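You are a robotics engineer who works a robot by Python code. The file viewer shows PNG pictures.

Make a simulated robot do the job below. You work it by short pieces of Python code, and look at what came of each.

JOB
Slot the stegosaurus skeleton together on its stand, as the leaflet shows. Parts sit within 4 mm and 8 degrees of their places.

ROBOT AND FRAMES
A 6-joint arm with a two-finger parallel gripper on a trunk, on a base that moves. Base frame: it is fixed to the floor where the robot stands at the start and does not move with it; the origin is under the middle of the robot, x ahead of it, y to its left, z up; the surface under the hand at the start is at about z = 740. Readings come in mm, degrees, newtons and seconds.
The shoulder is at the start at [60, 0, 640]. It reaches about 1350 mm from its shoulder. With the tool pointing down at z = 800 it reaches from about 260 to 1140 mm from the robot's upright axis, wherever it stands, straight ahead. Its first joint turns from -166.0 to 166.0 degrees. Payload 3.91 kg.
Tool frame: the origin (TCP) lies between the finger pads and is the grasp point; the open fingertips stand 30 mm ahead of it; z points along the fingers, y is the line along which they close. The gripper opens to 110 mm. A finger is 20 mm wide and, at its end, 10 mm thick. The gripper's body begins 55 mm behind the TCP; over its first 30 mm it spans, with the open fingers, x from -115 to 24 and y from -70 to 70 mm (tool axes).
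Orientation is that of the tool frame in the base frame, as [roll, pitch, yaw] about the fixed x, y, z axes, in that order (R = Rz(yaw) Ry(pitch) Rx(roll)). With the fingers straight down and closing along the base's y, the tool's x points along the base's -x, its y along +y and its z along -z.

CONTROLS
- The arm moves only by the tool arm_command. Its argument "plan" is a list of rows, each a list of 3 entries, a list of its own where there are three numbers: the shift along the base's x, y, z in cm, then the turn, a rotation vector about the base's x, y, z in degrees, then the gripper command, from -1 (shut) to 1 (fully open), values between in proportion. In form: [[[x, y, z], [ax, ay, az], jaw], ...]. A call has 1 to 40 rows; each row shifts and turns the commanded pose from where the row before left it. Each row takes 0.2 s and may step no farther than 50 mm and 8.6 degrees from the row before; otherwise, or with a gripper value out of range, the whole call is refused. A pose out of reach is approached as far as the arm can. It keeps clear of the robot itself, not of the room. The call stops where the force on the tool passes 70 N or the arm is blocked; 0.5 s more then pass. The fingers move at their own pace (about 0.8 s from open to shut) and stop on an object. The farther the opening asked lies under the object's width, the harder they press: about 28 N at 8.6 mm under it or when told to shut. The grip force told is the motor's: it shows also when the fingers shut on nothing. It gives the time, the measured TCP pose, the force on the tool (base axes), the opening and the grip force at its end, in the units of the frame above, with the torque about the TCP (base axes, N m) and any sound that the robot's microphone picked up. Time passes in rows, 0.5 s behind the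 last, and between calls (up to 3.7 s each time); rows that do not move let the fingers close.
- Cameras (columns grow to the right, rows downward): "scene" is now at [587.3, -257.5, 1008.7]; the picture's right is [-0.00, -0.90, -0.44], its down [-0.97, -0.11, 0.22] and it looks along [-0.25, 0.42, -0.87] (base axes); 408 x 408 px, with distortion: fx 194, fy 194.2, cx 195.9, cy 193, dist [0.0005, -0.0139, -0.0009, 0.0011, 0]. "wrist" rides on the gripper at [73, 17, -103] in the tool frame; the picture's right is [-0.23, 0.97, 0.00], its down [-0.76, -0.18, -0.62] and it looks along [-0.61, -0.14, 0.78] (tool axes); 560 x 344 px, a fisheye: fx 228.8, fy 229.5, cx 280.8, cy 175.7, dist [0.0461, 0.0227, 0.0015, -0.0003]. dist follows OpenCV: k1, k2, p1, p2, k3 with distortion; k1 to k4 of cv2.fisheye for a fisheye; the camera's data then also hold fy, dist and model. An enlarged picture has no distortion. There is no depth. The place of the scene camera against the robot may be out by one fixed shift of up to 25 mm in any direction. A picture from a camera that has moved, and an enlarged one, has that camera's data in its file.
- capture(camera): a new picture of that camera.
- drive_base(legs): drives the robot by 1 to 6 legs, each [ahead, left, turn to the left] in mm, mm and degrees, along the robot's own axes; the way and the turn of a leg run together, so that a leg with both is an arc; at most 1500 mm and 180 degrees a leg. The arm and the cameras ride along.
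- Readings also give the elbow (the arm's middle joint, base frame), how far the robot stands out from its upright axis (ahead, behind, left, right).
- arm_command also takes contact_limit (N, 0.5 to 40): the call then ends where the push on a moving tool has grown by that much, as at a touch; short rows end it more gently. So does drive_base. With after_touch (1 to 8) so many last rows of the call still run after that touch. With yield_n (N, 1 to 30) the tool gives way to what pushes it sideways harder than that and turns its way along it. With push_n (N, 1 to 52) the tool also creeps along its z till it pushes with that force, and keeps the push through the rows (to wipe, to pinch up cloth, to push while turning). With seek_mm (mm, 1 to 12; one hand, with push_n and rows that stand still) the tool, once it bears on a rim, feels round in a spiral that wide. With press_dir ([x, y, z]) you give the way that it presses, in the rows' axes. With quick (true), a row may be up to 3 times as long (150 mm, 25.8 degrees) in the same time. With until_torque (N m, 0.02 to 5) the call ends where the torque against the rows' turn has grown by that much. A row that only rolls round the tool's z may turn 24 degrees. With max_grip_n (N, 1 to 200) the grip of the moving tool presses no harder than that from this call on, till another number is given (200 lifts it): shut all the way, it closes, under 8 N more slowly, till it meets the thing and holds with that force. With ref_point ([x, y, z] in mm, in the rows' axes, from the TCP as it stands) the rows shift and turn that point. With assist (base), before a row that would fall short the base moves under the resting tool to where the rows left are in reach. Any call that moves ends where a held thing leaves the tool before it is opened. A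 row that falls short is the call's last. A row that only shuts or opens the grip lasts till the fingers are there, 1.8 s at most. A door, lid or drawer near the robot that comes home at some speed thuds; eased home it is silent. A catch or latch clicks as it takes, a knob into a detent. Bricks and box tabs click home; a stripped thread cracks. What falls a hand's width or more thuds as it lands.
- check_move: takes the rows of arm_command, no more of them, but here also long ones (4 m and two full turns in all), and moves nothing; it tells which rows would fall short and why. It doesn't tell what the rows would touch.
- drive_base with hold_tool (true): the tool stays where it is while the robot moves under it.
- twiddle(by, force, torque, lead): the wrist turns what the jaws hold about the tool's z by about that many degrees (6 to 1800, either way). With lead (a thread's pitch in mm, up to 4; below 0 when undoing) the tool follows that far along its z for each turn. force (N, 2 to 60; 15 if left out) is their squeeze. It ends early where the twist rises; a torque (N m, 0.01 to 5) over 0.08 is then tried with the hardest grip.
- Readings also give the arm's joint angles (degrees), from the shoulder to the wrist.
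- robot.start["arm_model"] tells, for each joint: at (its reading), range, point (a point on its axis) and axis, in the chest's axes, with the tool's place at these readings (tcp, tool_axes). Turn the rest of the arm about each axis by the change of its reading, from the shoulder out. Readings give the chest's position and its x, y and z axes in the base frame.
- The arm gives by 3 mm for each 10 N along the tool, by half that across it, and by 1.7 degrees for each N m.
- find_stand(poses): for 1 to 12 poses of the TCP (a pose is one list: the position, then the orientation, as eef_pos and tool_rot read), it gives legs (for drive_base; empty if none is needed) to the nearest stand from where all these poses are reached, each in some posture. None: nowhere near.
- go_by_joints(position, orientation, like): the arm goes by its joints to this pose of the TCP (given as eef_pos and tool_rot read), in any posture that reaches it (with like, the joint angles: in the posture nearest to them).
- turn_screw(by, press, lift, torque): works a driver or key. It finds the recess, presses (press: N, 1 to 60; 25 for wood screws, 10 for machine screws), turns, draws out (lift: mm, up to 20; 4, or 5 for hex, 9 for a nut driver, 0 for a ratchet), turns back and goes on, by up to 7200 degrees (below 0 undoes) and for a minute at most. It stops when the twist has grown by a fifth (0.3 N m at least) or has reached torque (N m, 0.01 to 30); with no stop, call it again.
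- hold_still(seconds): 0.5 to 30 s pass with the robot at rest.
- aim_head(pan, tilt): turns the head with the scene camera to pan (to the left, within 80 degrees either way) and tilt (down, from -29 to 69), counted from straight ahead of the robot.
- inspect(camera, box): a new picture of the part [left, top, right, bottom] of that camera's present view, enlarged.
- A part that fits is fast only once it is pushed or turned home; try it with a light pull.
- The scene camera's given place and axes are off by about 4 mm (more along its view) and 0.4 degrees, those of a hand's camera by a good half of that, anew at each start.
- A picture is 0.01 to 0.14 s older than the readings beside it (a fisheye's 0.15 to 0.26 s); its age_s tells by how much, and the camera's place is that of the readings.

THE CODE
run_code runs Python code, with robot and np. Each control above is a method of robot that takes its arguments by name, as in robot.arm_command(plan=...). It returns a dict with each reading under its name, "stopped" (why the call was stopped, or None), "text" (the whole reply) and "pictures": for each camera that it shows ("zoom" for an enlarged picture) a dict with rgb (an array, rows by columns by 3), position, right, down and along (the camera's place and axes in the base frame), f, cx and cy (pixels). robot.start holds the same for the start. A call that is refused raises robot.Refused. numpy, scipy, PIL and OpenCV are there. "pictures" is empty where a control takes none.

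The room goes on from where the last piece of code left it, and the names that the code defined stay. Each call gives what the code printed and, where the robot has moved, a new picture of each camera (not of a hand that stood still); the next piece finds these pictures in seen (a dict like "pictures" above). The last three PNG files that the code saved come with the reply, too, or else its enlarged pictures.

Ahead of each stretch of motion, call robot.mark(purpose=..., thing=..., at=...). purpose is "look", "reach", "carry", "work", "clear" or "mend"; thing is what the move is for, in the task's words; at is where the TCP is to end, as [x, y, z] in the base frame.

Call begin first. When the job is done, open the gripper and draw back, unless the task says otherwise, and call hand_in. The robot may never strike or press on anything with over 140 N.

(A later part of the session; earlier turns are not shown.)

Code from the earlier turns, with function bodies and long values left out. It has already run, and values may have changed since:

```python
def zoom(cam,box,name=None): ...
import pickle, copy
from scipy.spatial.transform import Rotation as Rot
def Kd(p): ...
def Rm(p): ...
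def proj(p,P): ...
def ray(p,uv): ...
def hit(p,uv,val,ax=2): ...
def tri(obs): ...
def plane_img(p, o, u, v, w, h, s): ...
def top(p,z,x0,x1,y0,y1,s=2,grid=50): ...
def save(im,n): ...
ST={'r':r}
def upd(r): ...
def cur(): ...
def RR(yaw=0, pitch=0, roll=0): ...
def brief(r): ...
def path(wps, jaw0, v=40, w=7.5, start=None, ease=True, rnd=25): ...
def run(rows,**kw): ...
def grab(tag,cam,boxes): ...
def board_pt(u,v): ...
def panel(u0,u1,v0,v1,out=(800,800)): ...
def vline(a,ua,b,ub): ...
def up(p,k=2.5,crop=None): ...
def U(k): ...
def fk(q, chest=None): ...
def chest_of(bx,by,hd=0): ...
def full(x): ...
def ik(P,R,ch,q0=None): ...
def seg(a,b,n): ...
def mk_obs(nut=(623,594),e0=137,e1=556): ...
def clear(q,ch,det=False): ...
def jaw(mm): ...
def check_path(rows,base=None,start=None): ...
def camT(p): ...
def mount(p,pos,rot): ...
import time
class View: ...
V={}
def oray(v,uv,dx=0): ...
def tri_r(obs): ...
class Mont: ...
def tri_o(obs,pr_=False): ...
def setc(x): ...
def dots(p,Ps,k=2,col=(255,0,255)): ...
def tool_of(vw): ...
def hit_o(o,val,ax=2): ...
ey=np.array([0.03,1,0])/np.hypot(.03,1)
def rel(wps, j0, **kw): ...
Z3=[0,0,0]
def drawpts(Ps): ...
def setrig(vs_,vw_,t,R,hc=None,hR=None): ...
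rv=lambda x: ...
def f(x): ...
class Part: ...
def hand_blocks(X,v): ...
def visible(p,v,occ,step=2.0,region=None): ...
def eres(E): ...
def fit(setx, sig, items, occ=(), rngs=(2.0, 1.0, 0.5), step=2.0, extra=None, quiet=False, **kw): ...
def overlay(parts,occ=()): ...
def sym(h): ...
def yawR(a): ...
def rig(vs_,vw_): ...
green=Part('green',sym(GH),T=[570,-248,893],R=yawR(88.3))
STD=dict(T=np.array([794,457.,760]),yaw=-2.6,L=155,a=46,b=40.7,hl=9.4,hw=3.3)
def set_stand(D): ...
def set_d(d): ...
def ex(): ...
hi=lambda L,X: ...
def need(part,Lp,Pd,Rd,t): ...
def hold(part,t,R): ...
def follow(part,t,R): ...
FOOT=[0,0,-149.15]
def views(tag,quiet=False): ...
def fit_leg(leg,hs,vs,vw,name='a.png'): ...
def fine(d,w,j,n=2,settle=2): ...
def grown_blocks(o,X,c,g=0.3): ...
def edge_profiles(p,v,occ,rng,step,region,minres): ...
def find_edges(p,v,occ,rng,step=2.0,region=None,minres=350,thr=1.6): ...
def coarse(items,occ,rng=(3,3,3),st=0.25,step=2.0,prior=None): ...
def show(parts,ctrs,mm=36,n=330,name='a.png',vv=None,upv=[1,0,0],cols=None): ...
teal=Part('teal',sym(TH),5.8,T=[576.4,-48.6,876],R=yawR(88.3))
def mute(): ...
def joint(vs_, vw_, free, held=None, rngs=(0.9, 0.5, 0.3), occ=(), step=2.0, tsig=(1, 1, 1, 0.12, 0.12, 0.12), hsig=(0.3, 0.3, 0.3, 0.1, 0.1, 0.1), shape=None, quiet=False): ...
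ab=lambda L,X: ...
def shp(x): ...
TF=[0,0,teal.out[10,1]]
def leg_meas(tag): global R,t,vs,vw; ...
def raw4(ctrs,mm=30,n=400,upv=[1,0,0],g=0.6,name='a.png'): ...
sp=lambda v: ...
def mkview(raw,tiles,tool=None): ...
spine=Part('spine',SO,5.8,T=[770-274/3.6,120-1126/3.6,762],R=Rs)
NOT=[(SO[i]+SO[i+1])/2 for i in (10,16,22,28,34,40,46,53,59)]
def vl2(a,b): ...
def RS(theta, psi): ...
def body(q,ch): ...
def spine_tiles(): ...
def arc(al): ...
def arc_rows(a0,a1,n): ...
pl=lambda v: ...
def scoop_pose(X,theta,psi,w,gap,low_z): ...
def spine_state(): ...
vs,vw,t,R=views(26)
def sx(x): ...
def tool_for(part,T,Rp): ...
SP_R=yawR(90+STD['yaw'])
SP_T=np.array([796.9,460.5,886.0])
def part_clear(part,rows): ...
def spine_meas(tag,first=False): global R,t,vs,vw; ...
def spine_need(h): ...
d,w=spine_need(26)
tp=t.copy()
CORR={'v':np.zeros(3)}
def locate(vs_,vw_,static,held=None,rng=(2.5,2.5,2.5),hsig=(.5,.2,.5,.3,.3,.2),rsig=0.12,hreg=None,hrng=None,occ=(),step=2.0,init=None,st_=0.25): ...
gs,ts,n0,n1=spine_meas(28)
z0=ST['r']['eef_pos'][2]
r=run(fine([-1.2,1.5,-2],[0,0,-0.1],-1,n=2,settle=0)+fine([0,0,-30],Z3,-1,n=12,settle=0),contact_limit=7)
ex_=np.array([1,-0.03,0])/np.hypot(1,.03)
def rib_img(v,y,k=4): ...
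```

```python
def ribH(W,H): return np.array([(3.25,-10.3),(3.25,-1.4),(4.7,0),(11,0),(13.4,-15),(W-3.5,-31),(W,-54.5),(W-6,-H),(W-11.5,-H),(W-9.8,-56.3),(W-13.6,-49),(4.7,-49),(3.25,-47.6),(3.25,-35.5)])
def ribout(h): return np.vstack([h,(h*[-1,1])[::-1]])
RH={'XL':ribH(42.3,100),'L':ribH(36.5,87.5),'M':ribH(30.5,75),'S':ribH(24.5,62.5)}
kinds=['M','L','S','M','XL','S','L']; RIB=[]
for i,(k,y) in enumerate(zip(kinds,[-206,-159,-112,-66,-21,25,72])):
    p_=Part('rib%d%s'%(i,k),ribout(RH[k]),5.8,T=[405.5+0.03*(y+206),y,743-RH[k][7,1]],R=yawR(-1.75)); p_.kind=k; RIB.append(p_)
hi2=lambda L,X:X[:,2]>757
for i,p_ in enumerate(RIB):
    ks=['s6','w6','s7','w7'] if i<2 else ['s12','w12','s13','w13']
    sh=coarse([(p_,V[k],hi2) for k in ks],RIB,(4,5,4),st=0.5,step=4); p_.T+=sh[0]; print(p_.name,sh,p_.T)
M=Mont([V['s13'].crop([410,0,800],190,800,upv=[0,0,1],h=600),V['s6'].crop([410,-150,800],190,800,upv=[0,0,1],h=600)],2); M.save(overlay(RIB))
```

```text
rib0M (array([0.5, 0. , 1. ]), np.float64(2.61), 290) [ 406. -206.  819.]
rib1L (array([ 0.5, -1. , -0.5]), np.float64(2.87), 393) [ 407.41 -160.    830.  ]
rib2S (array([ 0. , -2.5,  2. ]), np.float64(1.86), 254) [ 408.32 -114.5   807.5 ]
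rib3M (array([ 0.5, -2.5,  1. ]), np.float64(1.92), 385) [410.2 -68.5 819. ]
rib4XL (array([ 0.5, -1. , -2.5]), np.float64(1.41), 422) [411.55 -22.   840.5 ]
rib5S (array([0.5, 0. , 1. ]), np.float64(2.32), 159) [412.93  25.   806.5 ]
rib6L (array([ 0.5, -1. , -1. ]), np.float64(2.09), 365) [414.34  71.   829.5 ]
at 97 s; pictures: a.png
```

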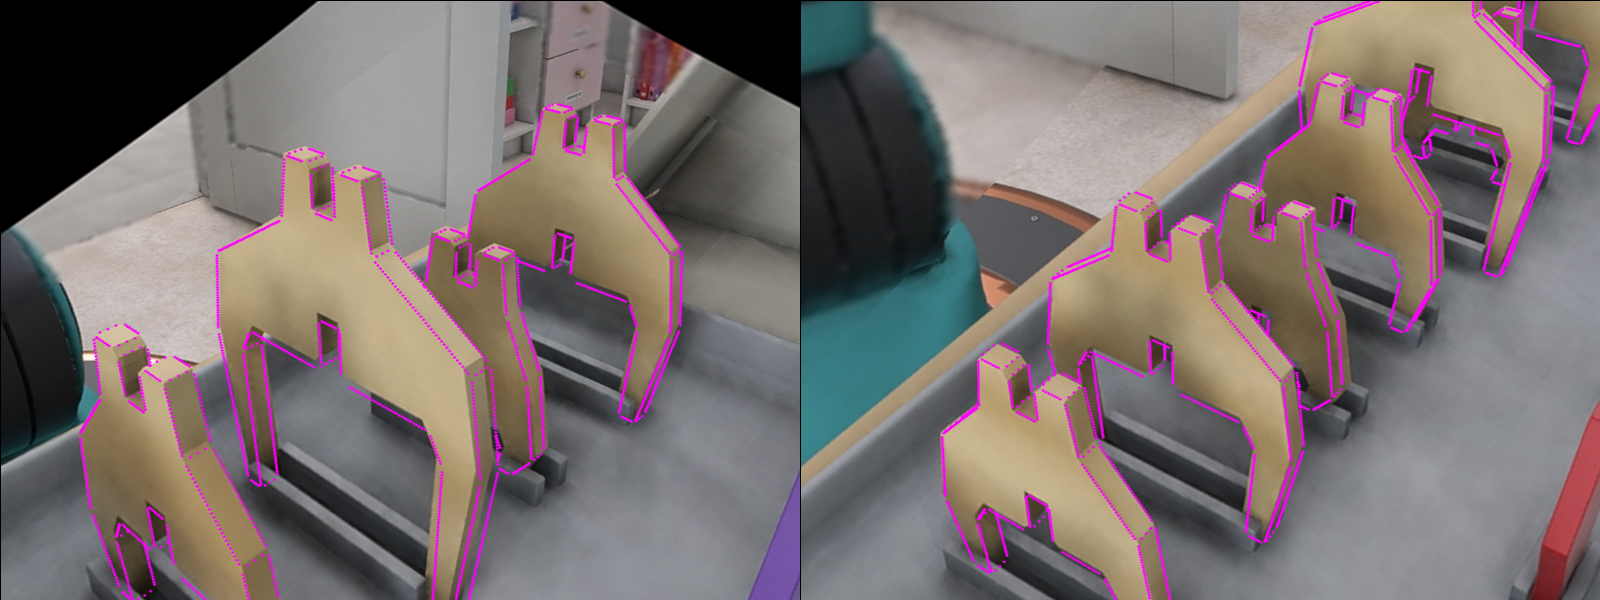

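```python
Hs={'XL':96.5,'L':86,'M':75.5,'S':64}; Ws={'XL':41.5,'L':36,'M':30.5,'S':25}
for k in RH: RH[k]=ribH(Ws[k],Hs[k]); RH[k][5:7,1]+=0.7; RH[k][9:,1]+=0.8
for i,p_ in enumerate(RIB): p_.out=ribout(RH[p_.kind]); p_.T=np.array([406+0.0305*46*i,-206+46*i,743+Hs[p_.kind]])
RT0=[p_.T.copy() for p_ in RIB]; RH0=copy.deepcopy(RH); vk=[6,7,12,13]; C0_={k:(V['s%d'%k].c.copy(),V['w%d'%k].c.copy(),V['s%d'%k].t.copy()) for k in vk}
def sx(x):
    for j,k in enumerate(vk):
        o=x[3*j:3*j+3]; V['s%d'%k].c=C0_[k][0]+o; V['w%d'%k].c=C0_[k][1]+o; V['s%d'%k].t=V['w%d'%k].t=C0_[k][2]+o
    com_=x[12:40].reshape(14,2)
    for j,k in enumerate(['XL','L','M','S']):
        h=RH0[k]+com_; e=x[40+8*j:48+8*j]; h[5:7,0]+=e[:2]; h[7:11,0]+=e[2:6]; h[5,1]+=e[6]; h[6,1]+=e[7]; h[1,0]=h[0,0]; h[12,0]=h[13,0]; h[2:4,1]=0; RH[k]=h
    for i,p_ in enumerate(RIB): p_.out=ribout(RH[p_.kind]); p_.T=RT0[i]+x[72+5*i:75+5*i]; p_.R=yawR(-1.75)@rv([x[75+5*i],0,x[76+5*i]])
its=[(p_,V[c+str(k)],hi2) for i,p_ in enumerate(RIB) for k in vk for c in 'sw' if (k>10 or i<5)]
t0=time.time(); x,sd=fit(sx,[.5]*3+[1]*3+[.5]*3+[1]*3+[.5]*28+[.6]*32+[1,1,1.5,1,.7]*7,its,occ=RIB,rngs=(1.6,.8,.4),step=3,quiet=True); print(time.time()-t0,x[:12])
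for i,p_ in enumerate(RIB): print(p_.name,p_.T,x[75+5*i:77+5*i])
for k in RH: print(k,RH[k][[5,6,7,8,9,10]].ravel())
print(RH['XL'].T)
M.save(overlay(RIB))
PY=[-333,-270.5,-204.3,-138,-72,-5,62]
def pl_img(v,y,k=6):
    c=np.array([501.3+0.0305*(y+204)+2.9,y,0]); return v.plane(c+28*ey+[0,0,818],-ey,[0,0,-1],56,78,k)
save(np.vstack([np.hstack([pl_img(V[k],y,4.5) for k,y in zip(['s7','s21','s21','s21','s21','s21','s21'],PY)]),np.hstack([pl_img(V[k],y,4.5) for k,y in zip(['w7','w7','w7','w6','w13','w13','w13'],PY)])]),'b.png')
```

```text
37.93475294113159 [-0.14 -0.54 -0.23  0.13 -0.53 -0.29  0.04  0.22  0.29  0.43  0.44 -0.5 ]
rib0M [ 405.8  -206.71  818.48] [-0.05 -0.19]
rib1L [ 407.25 -160.5   829.52] [-0.04 -0.05]
rib2S [ 408.65 -114.21  807.12] [-0.15 -0.01]
rib3M [410.16 -67.89 818.2 ] [-0.1  -0.07]
rib4XL [411.65 -21.52 840.35] [-0.03 -0.14]
rib5S [413.12  24.92 806.92] [-0.02 -0.36]
rib6L [414.68  71.3  829.13] [0.01 0.08]
XL [ 37.19 -30.22  41.26 -52.44  35.41 -96.49  28.56 -96.43  31.29 -54.58
  27.39 -47.29]
L [ 32.11 -30.27  36.21 -52.45  30.23 -85.99  23.5  -85.93  26.28 -54.58
  22.28 -47.29]
M [ 27.15 -30.1   31.28 -52.96  24.38 -75.49  18.06 -75.43  21.26 -54.58
  17.25 -47.29]
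S [ 22.11 -30.2   26.37 -52.77  19.   -63.99  12.74 -63.93  15.55 -54.58
  12.05 -47.29]
[[  3.3    3.3    4.86  10.97  13.02  37.19  41.26  35.41  28.56  31.29
   27.39   3.09   3.34   3.34]
 [-10.06  -1.56   0.     0.   -14.05 -30.22 -52.44 -96.49 -96.43 -54.58
  -47.29 -47.24 -46.77 -34.17]]
at 97 s; pictures: a.png, b.png
```

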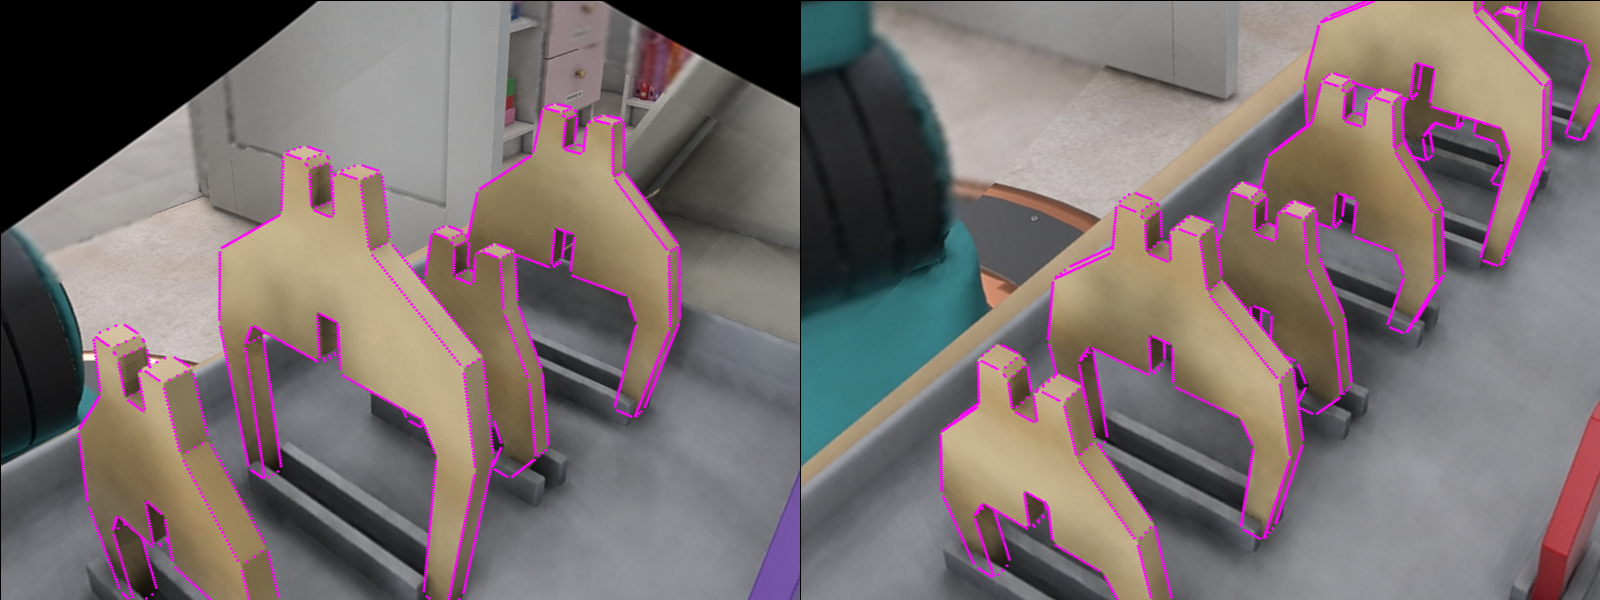

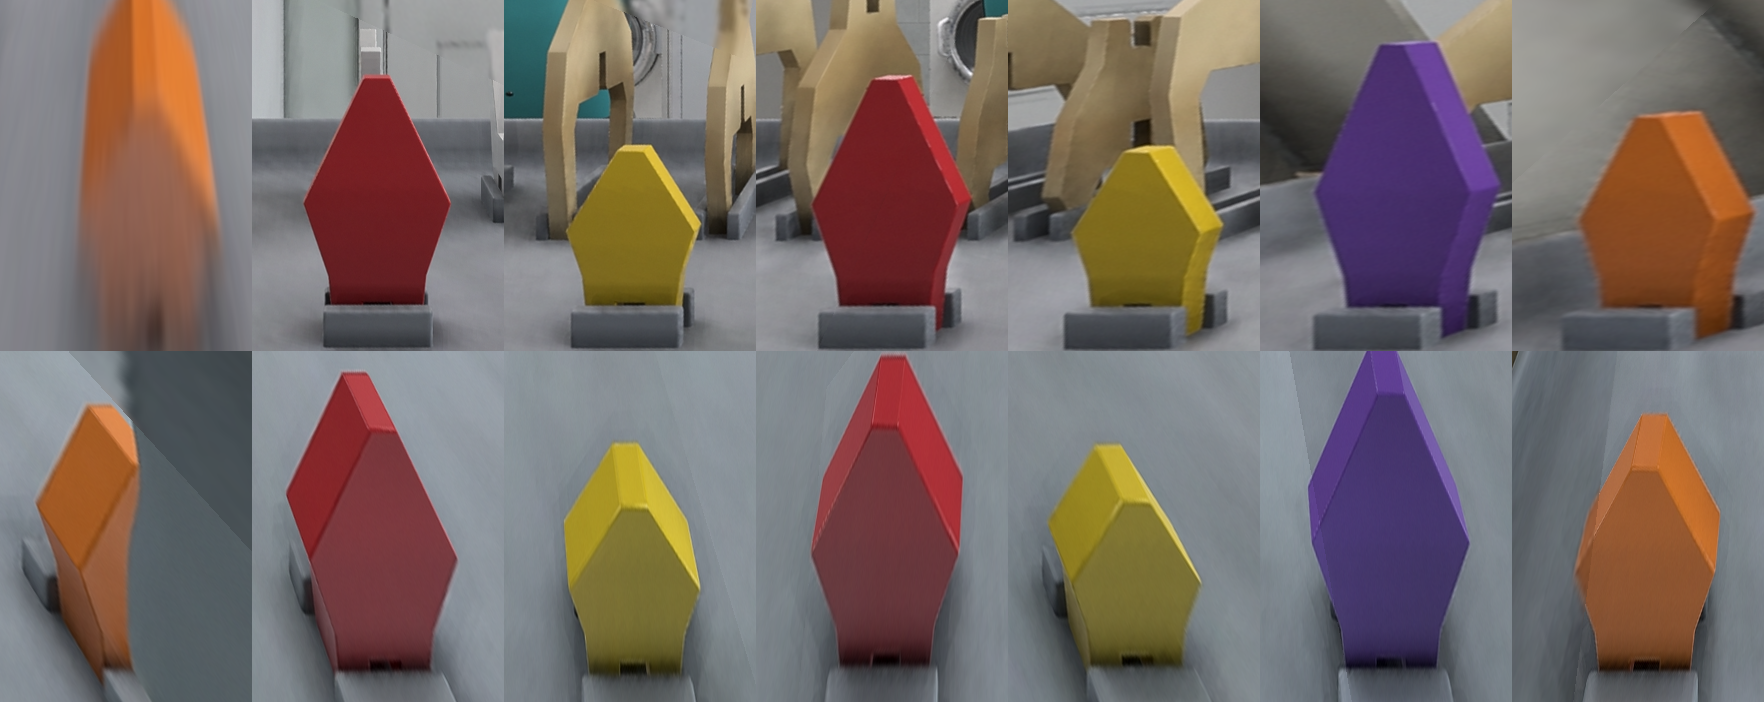

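```python
poses={'A':([801,556,1033],0),'B':([803,570,1016],0),'C':([804,606,1003],0),'D':([805,632,958],0),'seat1':([805,632,923],0),'seat2':([803,594,939],0),'pl4':([800,517,1025],-90),'pl3':([801,556,1012],90),'pl2':([803,594,993],90),'pl1':([805,632,969],90),'pl1s':([805,632,941],90),'skull':([809,712,890],90),'skullH':([809,712,925],90)}
for b in [(-2,-3),(-2,50),(-2,100),(-2,150),(-2,200),(-2,700),(-2,800),(-2,900)]:
    ch=chest_of(*b); o=[]
    for nm,(P,yw) in poses.items():
        q,e=ik(P,RR(yw-2.7),ch); c=clear(q,ch); o.append('%s:%s'%(nm,'%d%s'%(c[0],c[1][0]+c[2][0]) if e<2 else 'X'))
    print(b,' '.join(o))
```

```text
(-2, -3) A:67ee B:61ee C:35ee D:27fn seat1:23fn seat2:46wn pl4:98hn pl3:76ee pl2:52ee pl1:27ee pl1s:25fn skull:-43fn skullH:-82ee
(-2, 50) A:70wn B:67wn C:58fn D:26fn seat1:18fn seat2:46fn pl4:98hn pl3:79hn pl2:63fn pl1:29fn pl1s:21fn skull:-36fn skullH:-32fn
(-2, 100) A:70wn B:67wn C:58fn D:24fn seat1:13fn seat2:42fn pl4:98hn pl3:79hn pl2:61fn pl1:28fn pl1s:18fn skull:-41fn skullH:-38fn
(-2, 150) A:70wn B:67wn C:57fn D:21fn seat1:8fn seat2:37fn pl4:98hn pl3:79hn pl2:59fn pl1:26fn pl1s:14fn skull:-49fn skullH:-38fn
(-2, 200) A:70wn B:67wn C:56fn D:19fn seat1:3fn seat2:32fn pl4:98hn pl3:79hn pl2:56fn pl1:24fn pl1s:11fn skull:-53fn skullH:-34fn
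(-2, 700) A:62fn B:50fn C:47fn D:27fn seat1:8fn seat2:2fn pl4:60fn pl3:48fn pl2:38fn pl1:33fn pl1s:18fn skull:50fn skullH:59fn
(-2, 800) A:59fn B:51fn C:53fn D:39fn seat1:23fn seat2:10fn pl4:51fn pl3:46fn pl2:43fn pl1:44fn pl1s:31fn skull:72fn skullH:79fn
(-2, 900) A:58fn B:52fn C:60fn D:51fn seat1:38fn seat2:20fn pl4:43fn pl3:45fn pl2:48fn pl1:56fn pl1s:44fn skull:89fn skullH:97fn
at 97 s; pictures: none, as the robot has not moved
```

```python
for k in RH: RH[k][11]=[4.6,RH[k][10,1]]; RH[k][12]=[3.3,RH[k][10,1]+1.3]
for p_ in RIB: p_.out=ribout(RH[p_.kind])
spine.held=False; spine.T=SP_T.copy()+[-0.3,0,0]; spine.R=SP_R.copy()
CMD={'p':cur()[0],'R':cur()[1],'j':-1}
def short(r): print('t=%.1f'%r['clock'],'pos',r['eef_pos'],'rot',r['tool_rot'],'F',r['wrist_force'],'M',r['moment'],'w',r['width'],'g',r['grip_force'],'STOP: '+r['stopped'][:60] if r['stopped'] else '',[l for l in r['text'].split('\n') if any(s_ in l for s_ in ('sound','short','heard','click','thud'))])
import re
def run(rows,**kw):
    out=None
    for i in range(0,len(rows),40):
        ch_=rows[i:i+40]; dz=CMD['p'][2]-cur()[0][2]; out=upd(robot.arm_command(plan=ch_,**kw)); n=len(ch_)
        if out['stopped']:
            m=re.search(r'row (\d+)',out['stopped']); n=int(m.group(1)) if m else 0
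        for s_,w_,j_ in ch_[:n]: CMD['p']=CMD['p']+np.array(s_)*10; CMD['R']=Rot.from_rotvec(w_,degrees=True)*CMD['R']; CMD['j']=j_
        if out['stopped']:
            CMD['p'][2]=out['eef_pos'][2]
            if 'measured one' in out['stopped'] or np.linalg.norm(CMD['p']-out['eef_pos'])>6: CMD['p'],CMD['R']=cur()
            break
    short(out); return out
def cpath(wps,slow=None,**kw):
    # flowing path from the commanded pose; slow: a last short stretch at a crawl
    rows=path(wps,CMD['j'],start=(CMD['p'],CMD['R']),**kw)
    if slow is not None: rows+=fine(slow,Z3,wps[-1][2],n=max(2,int(np.ceil(np.linalg.norm(slow)/4))),settle=1)
    return rows
def safe(rows,lim=18):
    p,R=CMD['p'].copy(),CMD['R']; ch=(np.array(ST['r']['chest position']),np.array(ST['r']['chest axes']).T); q=ST['r']['joint angles']; m=((1e9,),); em=0
    for s_,w_,_ in rows:
        p=p+np.array(s_)*10; R=Rot.from_rotvec(w_,degrees=True)*R; q,e=ik(p,R,ch,q); em=max(em,e); m=min(m,(clear(q,ch),np.round(p).tolist()))
    print(len(rows),'rows, clearance',m,'ik',round(em,1))
    assert m[0][0]>=lim and em<1.5,'path not clear'
    return rows
OFF={'tray0':np.array([1.6,3.8,-1.]),'stand0':np.array([-1.,-0.5,-1.])}   # commanded minus seen tool place
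OV={'XL':17,'L':16,'M':14,'S':14}
def rib_hover(p_): return p_.T+[0,0,30+13]+OFF['tray0']
def to_tray_wps(H,R_,j): return [([770,400,1030],RR(-3),j),([640,165,1030],RR(-2),j),([585,45,1000],R_,j),(H+[12,0,50],R_,j),(H+[2,0,10],R_,j)]
rib=RIB[4]; p=CMD['p'].copy()
robot.mark(purpose='clear',thing='spine',at=(p+[0,-7,45]).tolist())
r=run([[Z3,Z3,jaw(20)]]+cpath([(p+[0,-7,45],CMD['R'],jaw(20))],v=30)[0:0]+path([(p+[0,-7,45],CMD['R'],jaw(20))],jaw(20),start=(p,CMD['R']),v=30))
robot.mark(purpose='reach',thing='largest rib',at=(rib.T+[0,0,13]).tolist())
H=rib_hover(rib); j=jaw(20)
rows=cpath([([775,400,1020],RR(-80),j),([640,165,1030],RR(-45),j),([585,45,1000],RR(-22),j),(H+[12,0,50],RR(-1.75),j),(H+[2,0,10],RR(-1.75),j)],slow=[-2,0,-10],rnd=60)
r=run(safe(rows))
```

```text
t=98.7 pos [795.3, 482.9, 969.4] rot [-179.9, -9.4, 87.2] F [0.5, 0.5, -0.2] M [0.02, 0.0, 0.02] w 20.3 g 0.1  []
24 rows, clearance ((59, 'hand', 'easel'), [501.0, 12.0, 964.0]) ik 0.0
t=104.2 pos [414.9, -18.7, 882.9] rot [-179.7, -0.2, 178.0] F [-0.3, 0.4, -0.6] M [-0.03, 0.0, -0.01] w 20.3 g 0.0  []
at 104 s; pictures: scene, wrist
```

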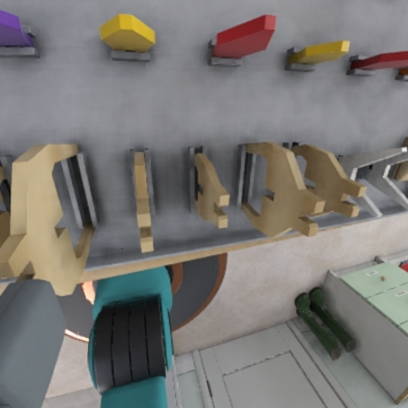

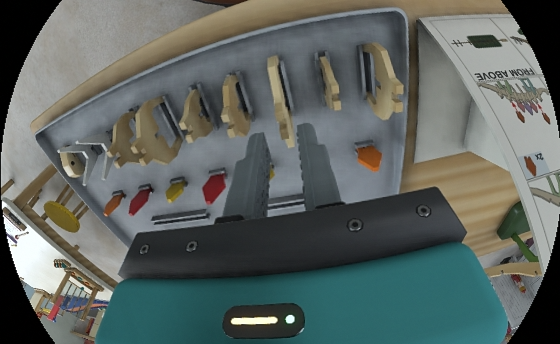

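```python
TRAYP=list(RIB); CORRS={}
def pick_meas(tag,part,cls,others=(),reg=hi2,sb=None):
    global vs,vw,t,R
    vs,vw,t,R=views(tag,quiet=True); CORR['v']=CORRS.get(cls,np.zeros(3)); c=part.w([0,0,-30])-CORR['v']
    vw.around(c,56); vs.around(c,85)
    t,R=locate(vs,vw,[(part,reg)]+[(o,reg) for o in others],rng=(4,4,3),occ=[o for o in TRAYP if o is not part and np.linalg.norm(o.T-part.T)<120],st_=0.5); CORRS[cls]=CORR['v'].copy()
    print('part top in tool',R.T@(part.T-t),'turn',Rot.from_matrix(part.R@np.diag([1,1,1.])).as_euler('xyz',degrees=True)[2]-Rot.from_matrix(R).as_euler('xyz',degrees=True)[2],'cmd-seen',CMD['p']-t,'reading-seen',cur()[0]-t)
    Mont([vs.crop(part.w([0,0,-25]),90,300),vw.crop(part.w([0,0,-15]),70,300)],2).save(overlay([part],TRAYP))
CORRS['tray0']=np.array([-2.6,-3.8,0])
pick_meas(29,rib,'tray0',[RIB[3]])
```

```text
coarse [-0.5  0.5 -0.5] 3.11 463 tool corr [-3.07 -2.97 -0.73] [-0.31  0.01  0.02]
part top in tool [ 1.77  0.45 44.37] turn -179.82813716715808 cmd-seen [-0.21  3.75 -2.37] reading-seen [ 1.44  2.77 -1.82]
at 104 s; pictures: a.png
```

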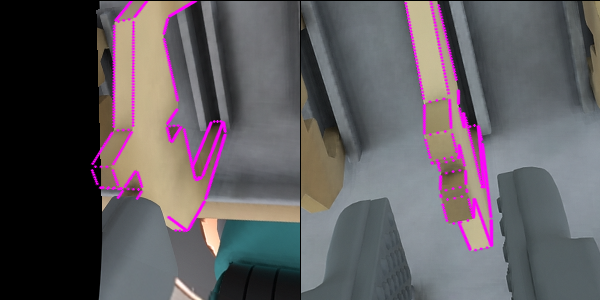

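```python
def grab(part,ov,thing,j=jaw(18),xoff=0):
    d=part.T-t-R@[xoff,0,30-ov]
    robot.mark(purpose='reach',thing=thing,at=(cur()[0]+d).tolist())
    p=CMD['p'].copy(); r=run(cpath([(p+[d[0],d[1],d[2]*0.35],CMD['R'],j),(p+d,CMD['R'],j)],v=16,rnd=6)+[[Z3,Z3,-1]])
    part.inh=(np.array([xoff,0,30.-ov]),np.diag([1,-1,-1.])); TRAYP.remove(part); part.held=True
    return r
def rib_seat(n): return spine.w([NOT[n-1][0],0,NOT[n-1][1]+34.17])
def rib_carry(rib,n,via):
    p=CMD['p'].copy(); S=rib_seat(n)+[0,0,30-OV[rib.kind]]; H=S+[0,0,28]+OFF['stand0']; Rs_=RR(STD['yaw'])
    robot.mark(purpose='carry',thing='rib %d'%n,at=S.tolist())
    zl=max(p[2]+40,965)
    wp=[(p+[0,0,30],CMD['R'],-1),([p[0]+25,min(p[1],40),zl],CMD['R'],-1),([585,max(min(p[1]+120,45),-40),1020],RR(-2),-1),([642,170,1035],Rs_,-1)]+[(v_,Rs_,-1) for v_ in via]+[(H+[0,0,12],Rs_,-1)]
    rows=cpath(wp,slow=[0,0,-12],rnd=45); pc=part_clear(rib,rows); print('part',pc); assert pc[0]>20
    return run(safe(rows))
r=grab(rib,OV['XL'],'largest rib')
if 5<r['width']<7: r=rib_carry(rib,4,[[790,420,1035],[799,505,1030]])
```

```text
t=105.8 pos [412.6, -20.7, 851.7] rot [-179.7, -0.3, 177.9] F [0.0, -0.4, 0.7] M [-0.01, -0.02, 0.01] w 5.6 g 28.3  []
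part (66, 'easel', [617.0, 109.0, 1029.0])
27 rows, clearance ((59, 'head', 'wall'), [632.0, 147.0, 1032.0]) ik 0.0
t=112.2 pos [799.0, 515.9, 980.6] rot [-179.9, -0.1, 176.8] F [0.4, -0.2, -0.4] M [0.01, -0.01, 0.0] w 5.6 g 28.1  []
at 112 s; pictures: scene, wrist
```

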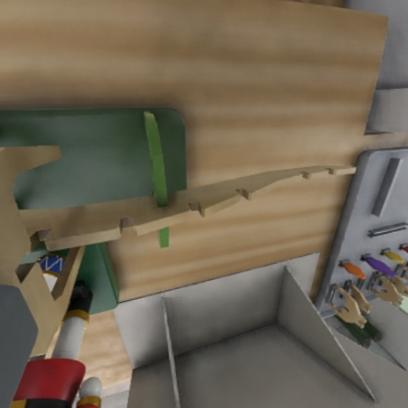

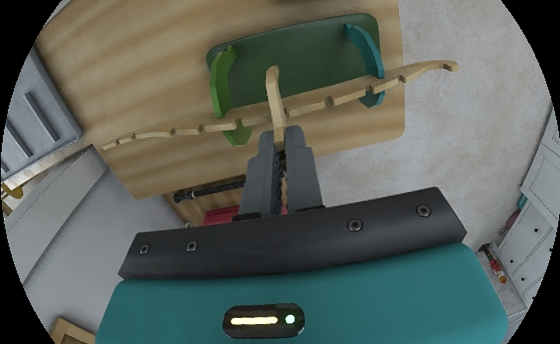

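```python
BUILT=[]
vs,vw,t,R=views(30,quiet=True); follow(rib,t,R)
for b in ([0,140,150,290],[0,200,100,300],[110,100,260,250],[230,130,370,240]): vs.add(b)
for b in ([225,55,335,165],[190,30,300,150],[320,15,465,125],[100,100,210,170]): vw.add(b)
CORR['v']=np.zeros(3)
t,R=locate(vs,vw,[(spine,None),(green,ab),(teal,ab)],rib,rng=(3,3,3),hrng=(3,.5,3),hsig=(.7,.15,.7,.3,1,.3),st_=0.5); CORRS['stand0']=CORR['v'].copy()
t,R=joint(vs,vw,[(rib,None,[0,0,-8],(.3,.1,.3,.2,.3,.2)),(spine,None,[76,0,-9],(.5,.5,.5,.7,.3,.3)),(green,ab,FOOT,(.15,.15,.15,.5,.15,.15)),(teal,ab,TF,(.15,.15,.15,.5,.15,.15))],held=rib,rngs=(1.0,.5,.3))
def rib_need(rib,n):
    Rd=spine.R@yawR(90); Rd=Rd if Rd[:,0]@rib.R[:,0]>0 else spine.R@yawR(-90)
    d,w=need(rib,[0,0,-34.17],spine.w([NOT[n-1][0],0,NOT[n-1][1]]),Rd,t); o=spine.w([NOT[n-1][0],0,NOT[n-1][1]])-rib.w([0,0,-34.17])
    print('notch off',o,'tcp shift',d,'turn',w,'cmd-seen',CMD['p']-t,'reading-seen',cur()[0]-t); return d,w
d,w=rib_need(rib,4); print(spine.T,Rot.from_matrix(spine.R@SP_R.T).as_rotvec(degrees=True))
c=spine.w([NOT[3][0],0,NOT[3][1]+15]); Mont([vs.crop(c,70,400,upv=[0,0,1]),vw.crop(c,70,400),vw.crop(spine.w([230,0,-35]),90,400),vw.crop(spine.w([-150,0,-35]),120,400)],4).save(overlay([rib,spine,green,teal]))
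```

```text
held coarse [2.   0.25 1.75] 2.86 271
held moved in hand [-0.01 -0.46 -0.22 -0.45 -0.04  0.16] now [-1.99 -0.11 11.02]
coarse [-0.  -0.5  0.5] 2.42 1372 tool corr [-0.12 -0.27  0.61] [0.02 0.09 0.09]
fit [('rib4XL', 's', 148, 0.03), ('rib4XL', 'w', 87, 0.04), ('spine', 's', 499, 0.04), ('spine', 'w', 846, 0.06), ('green', 's', 147, 0.09), ('green', 'w', 223, 0.08), ('teal', 'w', 227, 0.06)]
tool [-0.23 -0.39  0.55  0.15 -0.12  0.04] head [ 0.44 -0.24 -0.22  0.05  0.01 -0.08] [('rib4XL', array([-0.26,  0.08, -0.39, -0.01,  0.17,  0.03])), ('spine', array([-0.34, -0.21,  0.1 , -0.03, -0.11,  0.01])), ('green', array([-0.02,  0.08,  0.15, -0.07, -0.24,  0.09])), ('teal', array([ 0.03, -0.12, -0.17, -0.44,  0.08, -0.22]))] []
notch off [ -2.41   1.07 -31.11] tcp shift [ -2.33   1.27 -31.11] turn [-0.28  0.11  0.45] cmd-seen [-1.31  0.89 -2.58] reading-seen [-0.58 -0.04 -2.16]
[796.81 460.14 885.95] [ 0.11 -0.03  0.01]
at 112 s; pictures: a.png
```

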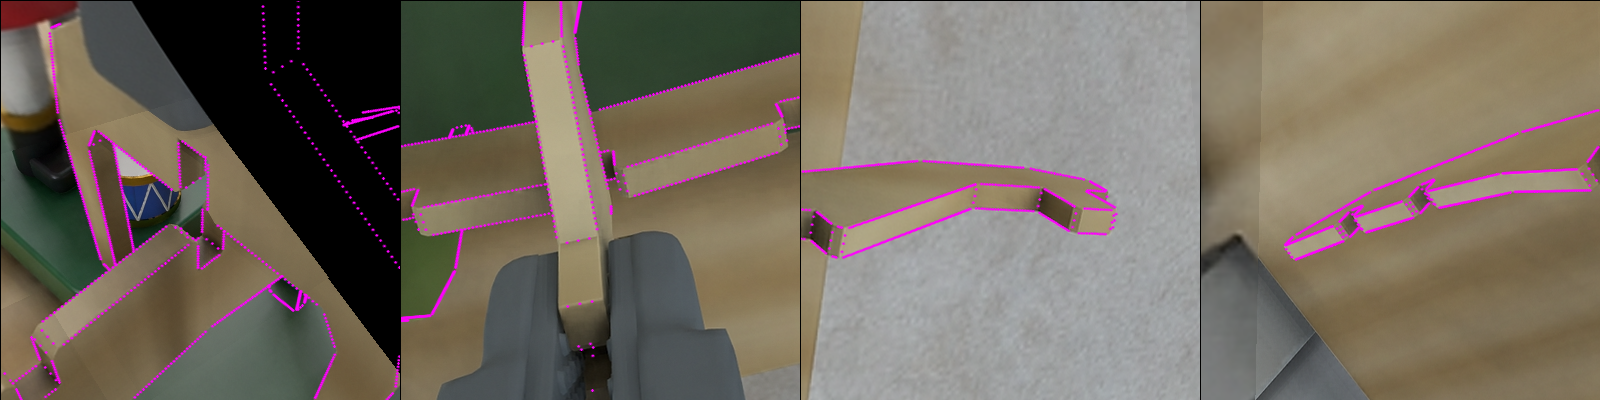

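```python
def insert(d,w,lim=6,pre=5,extra=5,n1=2):
    z0=cur()[0][2]; rest=-d[2]-pre+extra
    r=run(fine([d[0],d[1],-pre],w,-1,n=n1,settle=0)+fine([0,0,-rest],Z3,-1,n=int(np.ceil(rest/3)),settle=0),contact_limit=lim)
    r['left']=-d[2]-(z0-r['eef_pos'][2]); print('sank',round(z0-r['eef_pos'][2],1),'of',round(-d[2],1)); return r
r=insert(d,w)
```

```text
t=115.6 pos [798.9, 516.4, 950.1] rot [-179.8, -0.3, 177.3] F [0.0, 0.6, -0.6] M [-0.01, 0.04, 0.03] w 5.6 g 28.1 STOP: stopped in row 13: the force on the tool changed by as much  []
sank 30.5 of 31.1
at 116 s; pictures: scene, wrist
```

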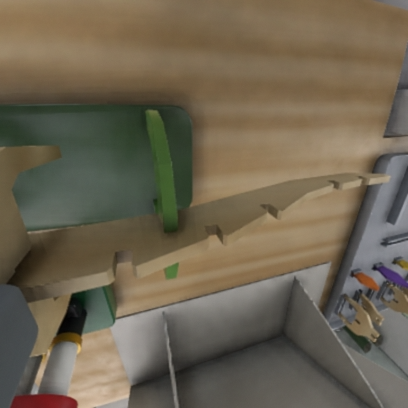

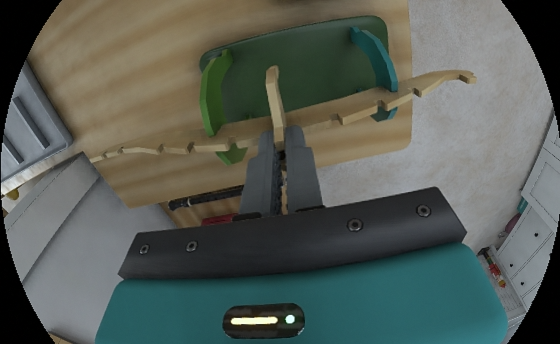

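```python
def near(X,rad): return lambda L,W_:np.abs(L[:,0]-X)<rad
def statics(X):
    return [(spine,near(X,110))]+[(g_,ab) for g_ in (green,teal) if abs(spine.l(g_.T)[0]-X)<110]
def place_meas(tag,part,X,cls,first=True,ctr=None,extra=(),pic=True):
    global vs,vw,t,R
    vs,vw,t,R=views(tag,quiet=True); CORR['v']=CORRS.get(cls,np.zeros(3)); follow(part,t,R)
    c=part.w([0,0,-30]); vs.around(c,60); vs.around(c,110); vw.around(c,55); vw.around(c,100)
    oc=[b for b in BUILT if abs(spine.l(b.T)[0]-X)<130]
    t,R=locate(vs,vw,statics(X)+list(extra),part,rng=(2.5,2.5,2.5),hrng=(3,.5,3) if first else (1,.25,2),hsig=(.7,.15,.7,.3,1,.3),st_=0.5,occ=oc,step=2.5); CORRS[cls]=CORR['v'].copy()
    t,R=joint(vs,vw,[(part,None,[0,0,-8],(.3,.1,.3,.2,.3,.2))]+[(p_,rg,Z3,None) for p_,rg in statics(X)+list(extra)],held=part,rngs=(.6,.3),occ=oc,step=2.5,quiet=True)
    if pic: Mont([vs.crop(part.w([0,0,-45]),70,300,upv=[0,0,1]),vw.crop(part.w([0,0,-35]),70,300)],2).save(overlay([part,spine],oc))
    else: mute()
def release(part,thing,rise,j=jaw(16)):
    p=CMD['p'].copy(); robot.mark(purpose='clear',thing=thing,at=(p+[0,0,rise]).tolist())
    part.held=False; BUILT.append(part)
    return run([[Z3,Z3,j]]+path([(p+[0,0,rise],CMD['R'],jaw(20))],j,start=(p,CMD['R']),v=28))
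def fetch_rib(rib,thing,first_wps):
    G=rib.T+[0,0,30-OV[rib.kind]]+OFF['tray0']; j=jaw(20); Rr=RR(-1.75)
    robot.mark(purpose='reach',thing=thing,at=(G-OFF['tray0']).tolist())
    wp=[(w_,RR(-2.5),j) for w_ in first_wps]+[([640,165,1020],Rr,j),([585,min(45,G[1]+150),990],Rr,j),(G+[14,0,85],Rr,j),(G+[0,0,32],Rr,j)]
    rows=cpath(wp,rnd=50)+fine([0,0,-32],Z3,j,n=5,settle=1)+[[Z3,Z3,-1]]
    r=run(safe(rows)); rib.inh=(np.array([0,0,30.-OV[rib.kind]]),np.diag([1,-1,-1.])); TRAYP.remove(rib); rib.held=True
    return r
place_meas(31,rib,NOT[3][0],'stand0',first=False); d,w=rib_need(rib,4)
```

```text
held coarse [0. 0. 0.] 2.12 163
held moved in hand [ 0.31  0.06 -0.46  0.03 -0.14 -0.05] now [-1.92 -0.13 10.96]
coarse [-0.5 -0.  -0. ] 3.13 380 tool corr [-0.74 -0.76  0.61] [ 0.2 -0.2  0.1]
notch off [-0.16  0.12 -0.35] tcp shift [ 0.08  0.28 -0.34] turn [-0.2   0.3  -0.11] cmd-seen [-1.39  1.22 -1.74] reading-seen [ 1.57 -0.47 -1.74]
at 116 s; pictures: a.png
```

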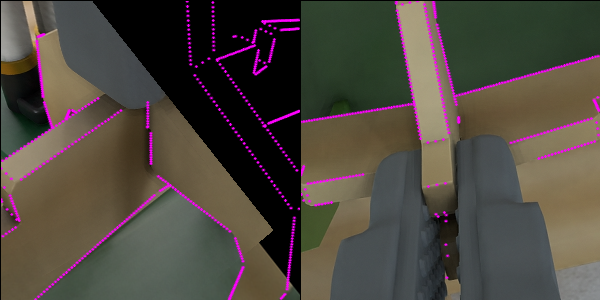

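```python
OFF['stand0']=np.array([-1.35,1.05,-2.3]); OFF['tray0']=np.array([1.2,3.7,-0.6])
release(rib,'largest rib',32)
rib=RIB[1]; r=fetch_rib(rib,'second-size rib',[[785,440,1005]])
```

```text
t=117.2 pos [797.6, 516.2, 982.0] rot [-179.8, -0.3, 177.4] F [0.4, 0.5, -0.2] M [0.04, -0.02, 0.01] w 19.7 g 0.0  []
31 rows, clearance ((54, 'head', 'wall'), [629.0, 130.0, 1014.0]) ik 0.0
t=124.6 pos [410.9, -159.1, 844.1] rot [-179.8, -0.1, 177.8] F [0.0, 0.7, 1.5] M [-0.05, 0.04, 0.02] w 5.6 g 27.9  []
at 125 s; pictures: scene, wrist
```

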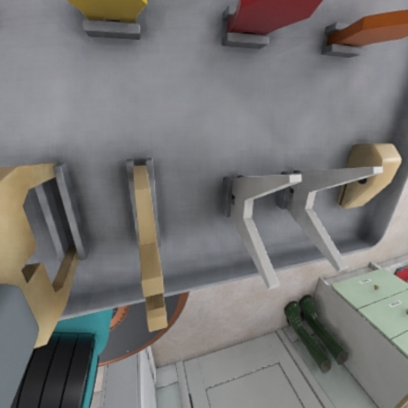

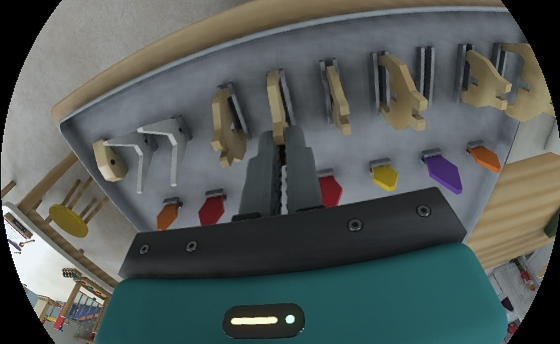

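```python
def at_grip(tag,part,cls,others,reg=hi2,tiles=()):
    global vs,vw,t,R
    vs,vw,t,R=views(tag,quiet=True); CORR['v']=CORRS.get(cls,np.zeros(3)); T0=part.T.copy(); follow(part,t,R)
    c=part.w([0,0,-30]); vs.around(c,80); vw.around(c,55)
    for o in others: vs.around(o.w([0,0,-25])-CORR['v'],70); vw.around(o.w([0,0,-25])-CORR['v'],55)
    for v,b in tiles: (vs if v=='s' else vw).add(b)
    t,R=locate(vs,vw,[(o,reg) for o in others],part,rng=(3,3,3),hrng=(3,.5,3),hsig=(.7,.15,.7,.3,1,.3),hreg=reg,st_=0.5,step=2.5,occ=[o for o in TRAYP if np.linalg.norm(o.T-T0)<120])
    print('moved',part.T-T0,'cmd-seen',CMD['p']-t); mute()
at_grip(32,rib,'tray0',[RIB[0]],tiles=[('s',[215,160,345,290]),('s',[278,130,408,280]),('w',[80,105,200,205])])
r=rib_carry(rib,5,[[788,400,1022],[797.5,472,1014]])
```

```text
held coarse [-0.5   0.25  0.5 ] 3.29 127
held moved in hand [-0.04 -0.21  0.03 -0.47  0.03 -0.13] now [ 0.47  0.02 13.53]
coarse [-0.  1. -0.] 3.63 172 tool corr [-2.91 -2.11 -0.97] [ 0.08  0.07 -0.08]
moved [ 0.64 -0.07  0.4 ] cmd-seen [ 0.06  3.76 -0.52]
part (80, 'easel', [627.0, 105.0, 1032.0])
29 rows, clearance ((51, 'head', 'wall'), [625.0, 107.0, 1030.0]) ik 0.0
t=133.6 pos [797.8, 478.3, 978.5] rot [-180.0, -0.2, 177.3] F [-0.3, -0.2, -0.5] M [-0.01, -0.02, 0.0] w 5.6 g 28.3  []
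at 134 s; pictures: scene, wrist
```

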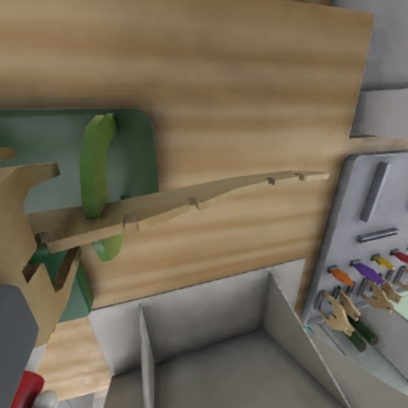

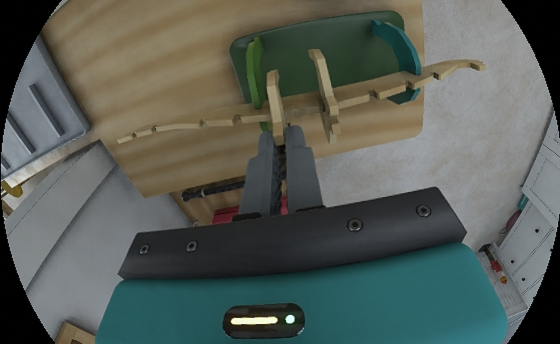

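```python
place_meas(33,rib,NOT[4][0],'stand0'); d,w=rib_need(rib,5)
```

```text
held coarse [ 0.   -0.25  0.  ] 3.63 165
held moved in hand [ 0.03  0.15 -0.11  0.28 -0.05  0.13] now [ 0.49 -0.08 13.42]
coarse [ 0.5  1.  -1. ] 2.76 341 tool corr [-0.38  0.12 -0.22] [ 0.22 -0.05  0.07]
notch off [ -0.47  -0.26 -27.14] tcp shift [ -0.94  -0.07 -27.14] turn [-0.23 -0.56 -0.03] cmd-seen [-2.49  0.89 -1.21] reading-seen [-0.99 -0.58 -0.46]
at 134 s; pictures: a.png
```

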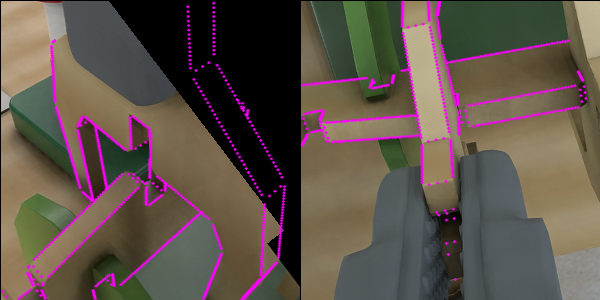

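```python
def blend(d,cls,k=0.5):
    e=(CMD['p']-t)-OFF[cls]; return np.array(d)-k*np.array([e[0],e[1],0])
r=insert(blend(d,'stand0'),w,pre=4,n1=1)
```

```text
t=136.6 pos [796.3, 476.5, 949.3] rot [180.0, 0.3, 176.8] F [0.6, 0.4, 1.1] M [0.0, -0.03, 0.02] w 5.6 g 27.9 STOP: stopped in row 11: the force on the tool changed by as much  []
sank 29.2 of 27.1
at 137 s; pictures: scene, wrist
```

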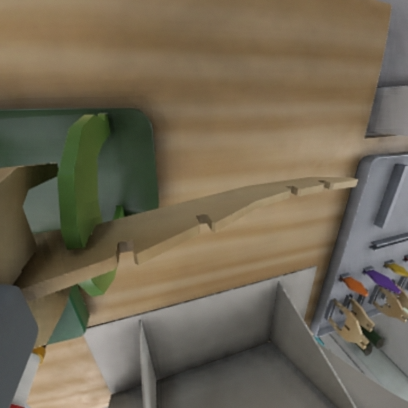

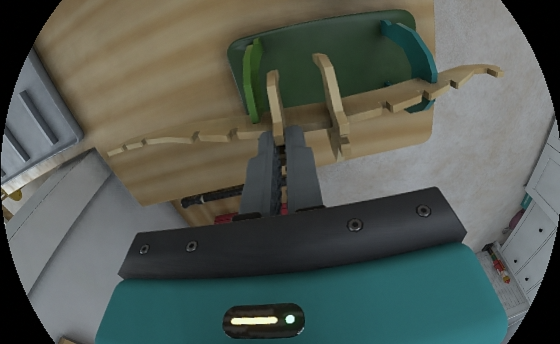

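```python
OFF['tray0']=np.array([0.6,3.7,-0.6])
place_meas(34,rib,NOT[4][0],'stand0',first=False,pic=False); d,w=rib_need(rib,5)
if np.linalg.norm(d)<1.6:
    release(rib,'second-size rib',32)
    rib=RIB[6]; r=fetch_rib(rib,'second-size rib',[[780,410,1005]])
```

```text
held coarse [ 0.25  0.   -0.25] 2.29 162
held moved in hand [ 0.39  0.02 -0.55 -0.1  -0.45 -0.14] now [ 0.46 -0.05 13.47]
coarse [ 1.  1. -0.] 2.3 313 tool corr [0.81 1.81 0.15] [-0.4   0.42 -0.09]
notch off [-0.11  0.13 -0.2 ] tcp shift [-0.2  -0.29 -0.19] turn [ 0.52 -0.11  0.46] cmd-seen [-2.47  0.75 -2.24] reading-seen [-2.1  -2.52 -2.24]
t=138.1 pos [796.6, 477.4, 982.2] rot [-179.9, 0.6, 176.8] F [-0.2, 0.2, 0.3] M [0.01, -0.01, 0.0] w 19.2 g 0.1  []
27 rows, clearance ((17, 'hand', 'easel'), [494.0, 63.0, 954.0]) ik 0.0
Traceback (most recent call last):
  File "code111", line 6, in <module>
    rib=RIB[6]; r=fetch_rib(rib,'second-size rib',[[780,410,1005]])
                  ~~~~~~~~~^^^^^^^^^^^^^^^^^^^^^^^^^^^^^^^^^^^^^^^^
  File "code106", line 23, in fetch_rib
    r=run(safe(rows)); rib.inh=(np.array([0,0,30.-OV[rib.kind]]),np.diag([1,-1,-1.])); TRAYP.remove(rib); rib.held=True
          ~~~~^^^^^^
  File "code101", line 30, in safe
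    assert m[0][0]>=lim and em<1.5,'path not clear'
           ^^^^^^^^^^^^^^^^^^^^^^^
AssertionError: path not clear
at 138 s; pictures: scene, wrist
```

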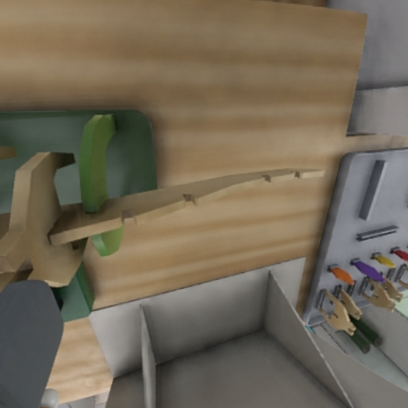

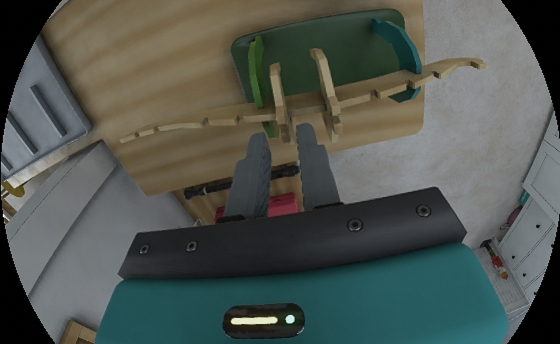

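```python
print(ST['r']['stands out'],ST['r']['eef_pos'],ST['r']['robot x, y, heading'])
def body(q,ch):
    pts,axs,t,R=fk(q,ch); sh,el,f0,wr=pts[1],pts[2],pts[3],pts[4]
    S=[(seg(sh,el,25),56,'upper'),(el[None],88,'elbow'),(seg(f0,wr,20),54,'fore'),(wr[None],62,'wrist'),(seg(wr,t-R[:,2]*120,5),45,'flange')]
    T=lambda L:np.array(L,float)@R.T+t
    S.append((T([[0,y,z] for y in (-38,-19,0,19,38) for z in (-75,-95,-115)]),28,'hand'))
    S.append((T([[73,17,-108]]),28,'wcam'))
    S.append((T([[-75,-22,-55],[-92,-10,-90],[-85,0,-130]]),38,'head'))
    return S
def fetch_rib(rib,thing,first_wps):
    G=rib.T+[0,0,30-OV[rib.kind]]+OFF['tray0']; j=jaw(20); Rr=RR(-1.75)
    robot.mark(purpose='reach',thing=thing,at=(G-OFF['tray0']).tolist())
    A=G+[14,0,85]; A[1]=min(A[1],45)
    wp=[(w_,RR(-2.5),j) for w_ in first_wps]+[([636,165,1020],Rr,j),([575,min(25,G[1]+150),990],Rr,j),(A,Rr,j),(G+[0,0,32],Rr,j)]
    rows=cpath(wp,rnd=50)+fine([0,0,-32],Z3,j,n=5,settle=1)+[[Z3,Z3,-1]]
    r=run(safe(rows)); rib.inh=(np.array([0,0,30.-OV[rib.kind]]),np.diag([1,-1,-1.])); TRAYP.remove(rib); rib.held=True
    return r
def rib_carry(rib,n,via):
    p=CMD['p'].copy(); Rs_=RR(STD['yaw']); S=rib_seat(n)-Rs_.apply(rib.inh[0]); H=S+[0,0,28]+OFF['stand0']
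    robot.mark(purpose='carry',thing='rib %d'%n,at=S.tolist())
    zl=max(p[2]+40,950)
    wp=[(p+[0,0,30],CMD['R'],-1),([p[0]+25,min(p[1],25),zl],CMD['R'],-1),([578,max(min(p[1]+120,25),-40),1015],RR(-2),-1),([636,170,1035],Rs_,-1)]+[(v_,Rs_,-1) for v_ in via]+[(H+[0,0,12],Rs_,-1)]
    rows=cpath(wp,slow=[0,0,-12],rnd=45); pc=part_clear(rib,rows); print('part',pc); assert pc[0]>20
    return run(safe(rows))
OFF['stand0']=np.array([-2.0,0.9,-1.8])
r=fetch_rib(rib,'second-size rib',[[780,410,1005]])
```

```text
[910.0, 305.0, 537.0, 305.0] [796.6, 477.4, 982.2] [-1.8, -3.5, 0.1]
27 rows, clearance ((23, 'hand', 'easel'), [415.0, 75.0, 843.0]) ik 0.0
t=144.4 pos [415.8, 72.1, 844.3] rot [-179.8, 0.0, 177.8] F [0.3, -2.1, 2.7] M [-0.16, -0.04, 0.02] w 5.6 g 28.2  []
at 144 s; pictures: scene, wrist
```

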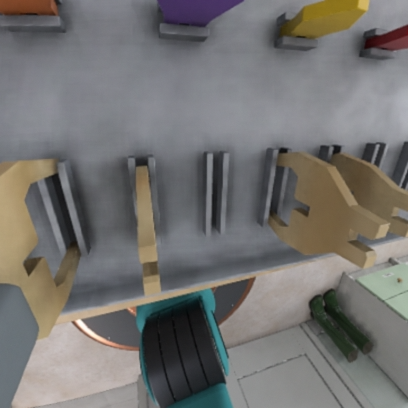

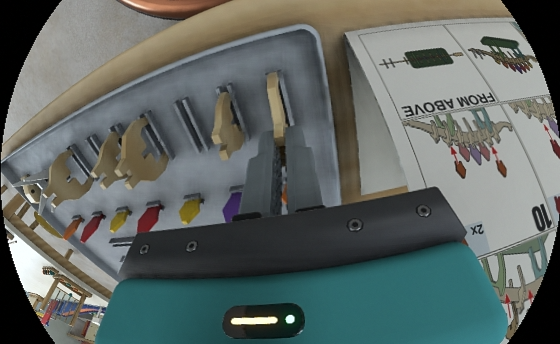

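```python
at_grip(35,rib,'tray0',[RIB[5]])
r=rib_carry(rib,3,[[790,400,1040],[797.5,465,1038],[801,556,1035]])
```

```text
held coarse [ 1.25 -0.25 -0.75] 3.27 130
held moved in hand [-0.14  0.03  0.18 -0.14  0.17 -0.39] now [-1.4  -0.18 14.93]
coarse [ 0.5  2.5 -1. ] 2.96 136 tool corr [-2.57 -0.37 -1.75] [-0.06 -0.06 -0.07]
moved [0.43 0.39 0.12] cmd-seen [ 1.62  3.01 -1.65]
part (65, 'easel', [416.0, 72.0, 857.0])
29 rows, clearance ((27, 'head', 'easel'), [415.0, 75.0, 855.0]) ik 0.0
t=150.9 pos [799.5, 555.0, 973.7] rot [-179.9, 0.0, 177.3] F [-0.1, -0.5, -0.5] M [0.0, -0.04, 0.0] w 5.6 g 27.8  []
at 151 s; pictures: scene, wrist
```

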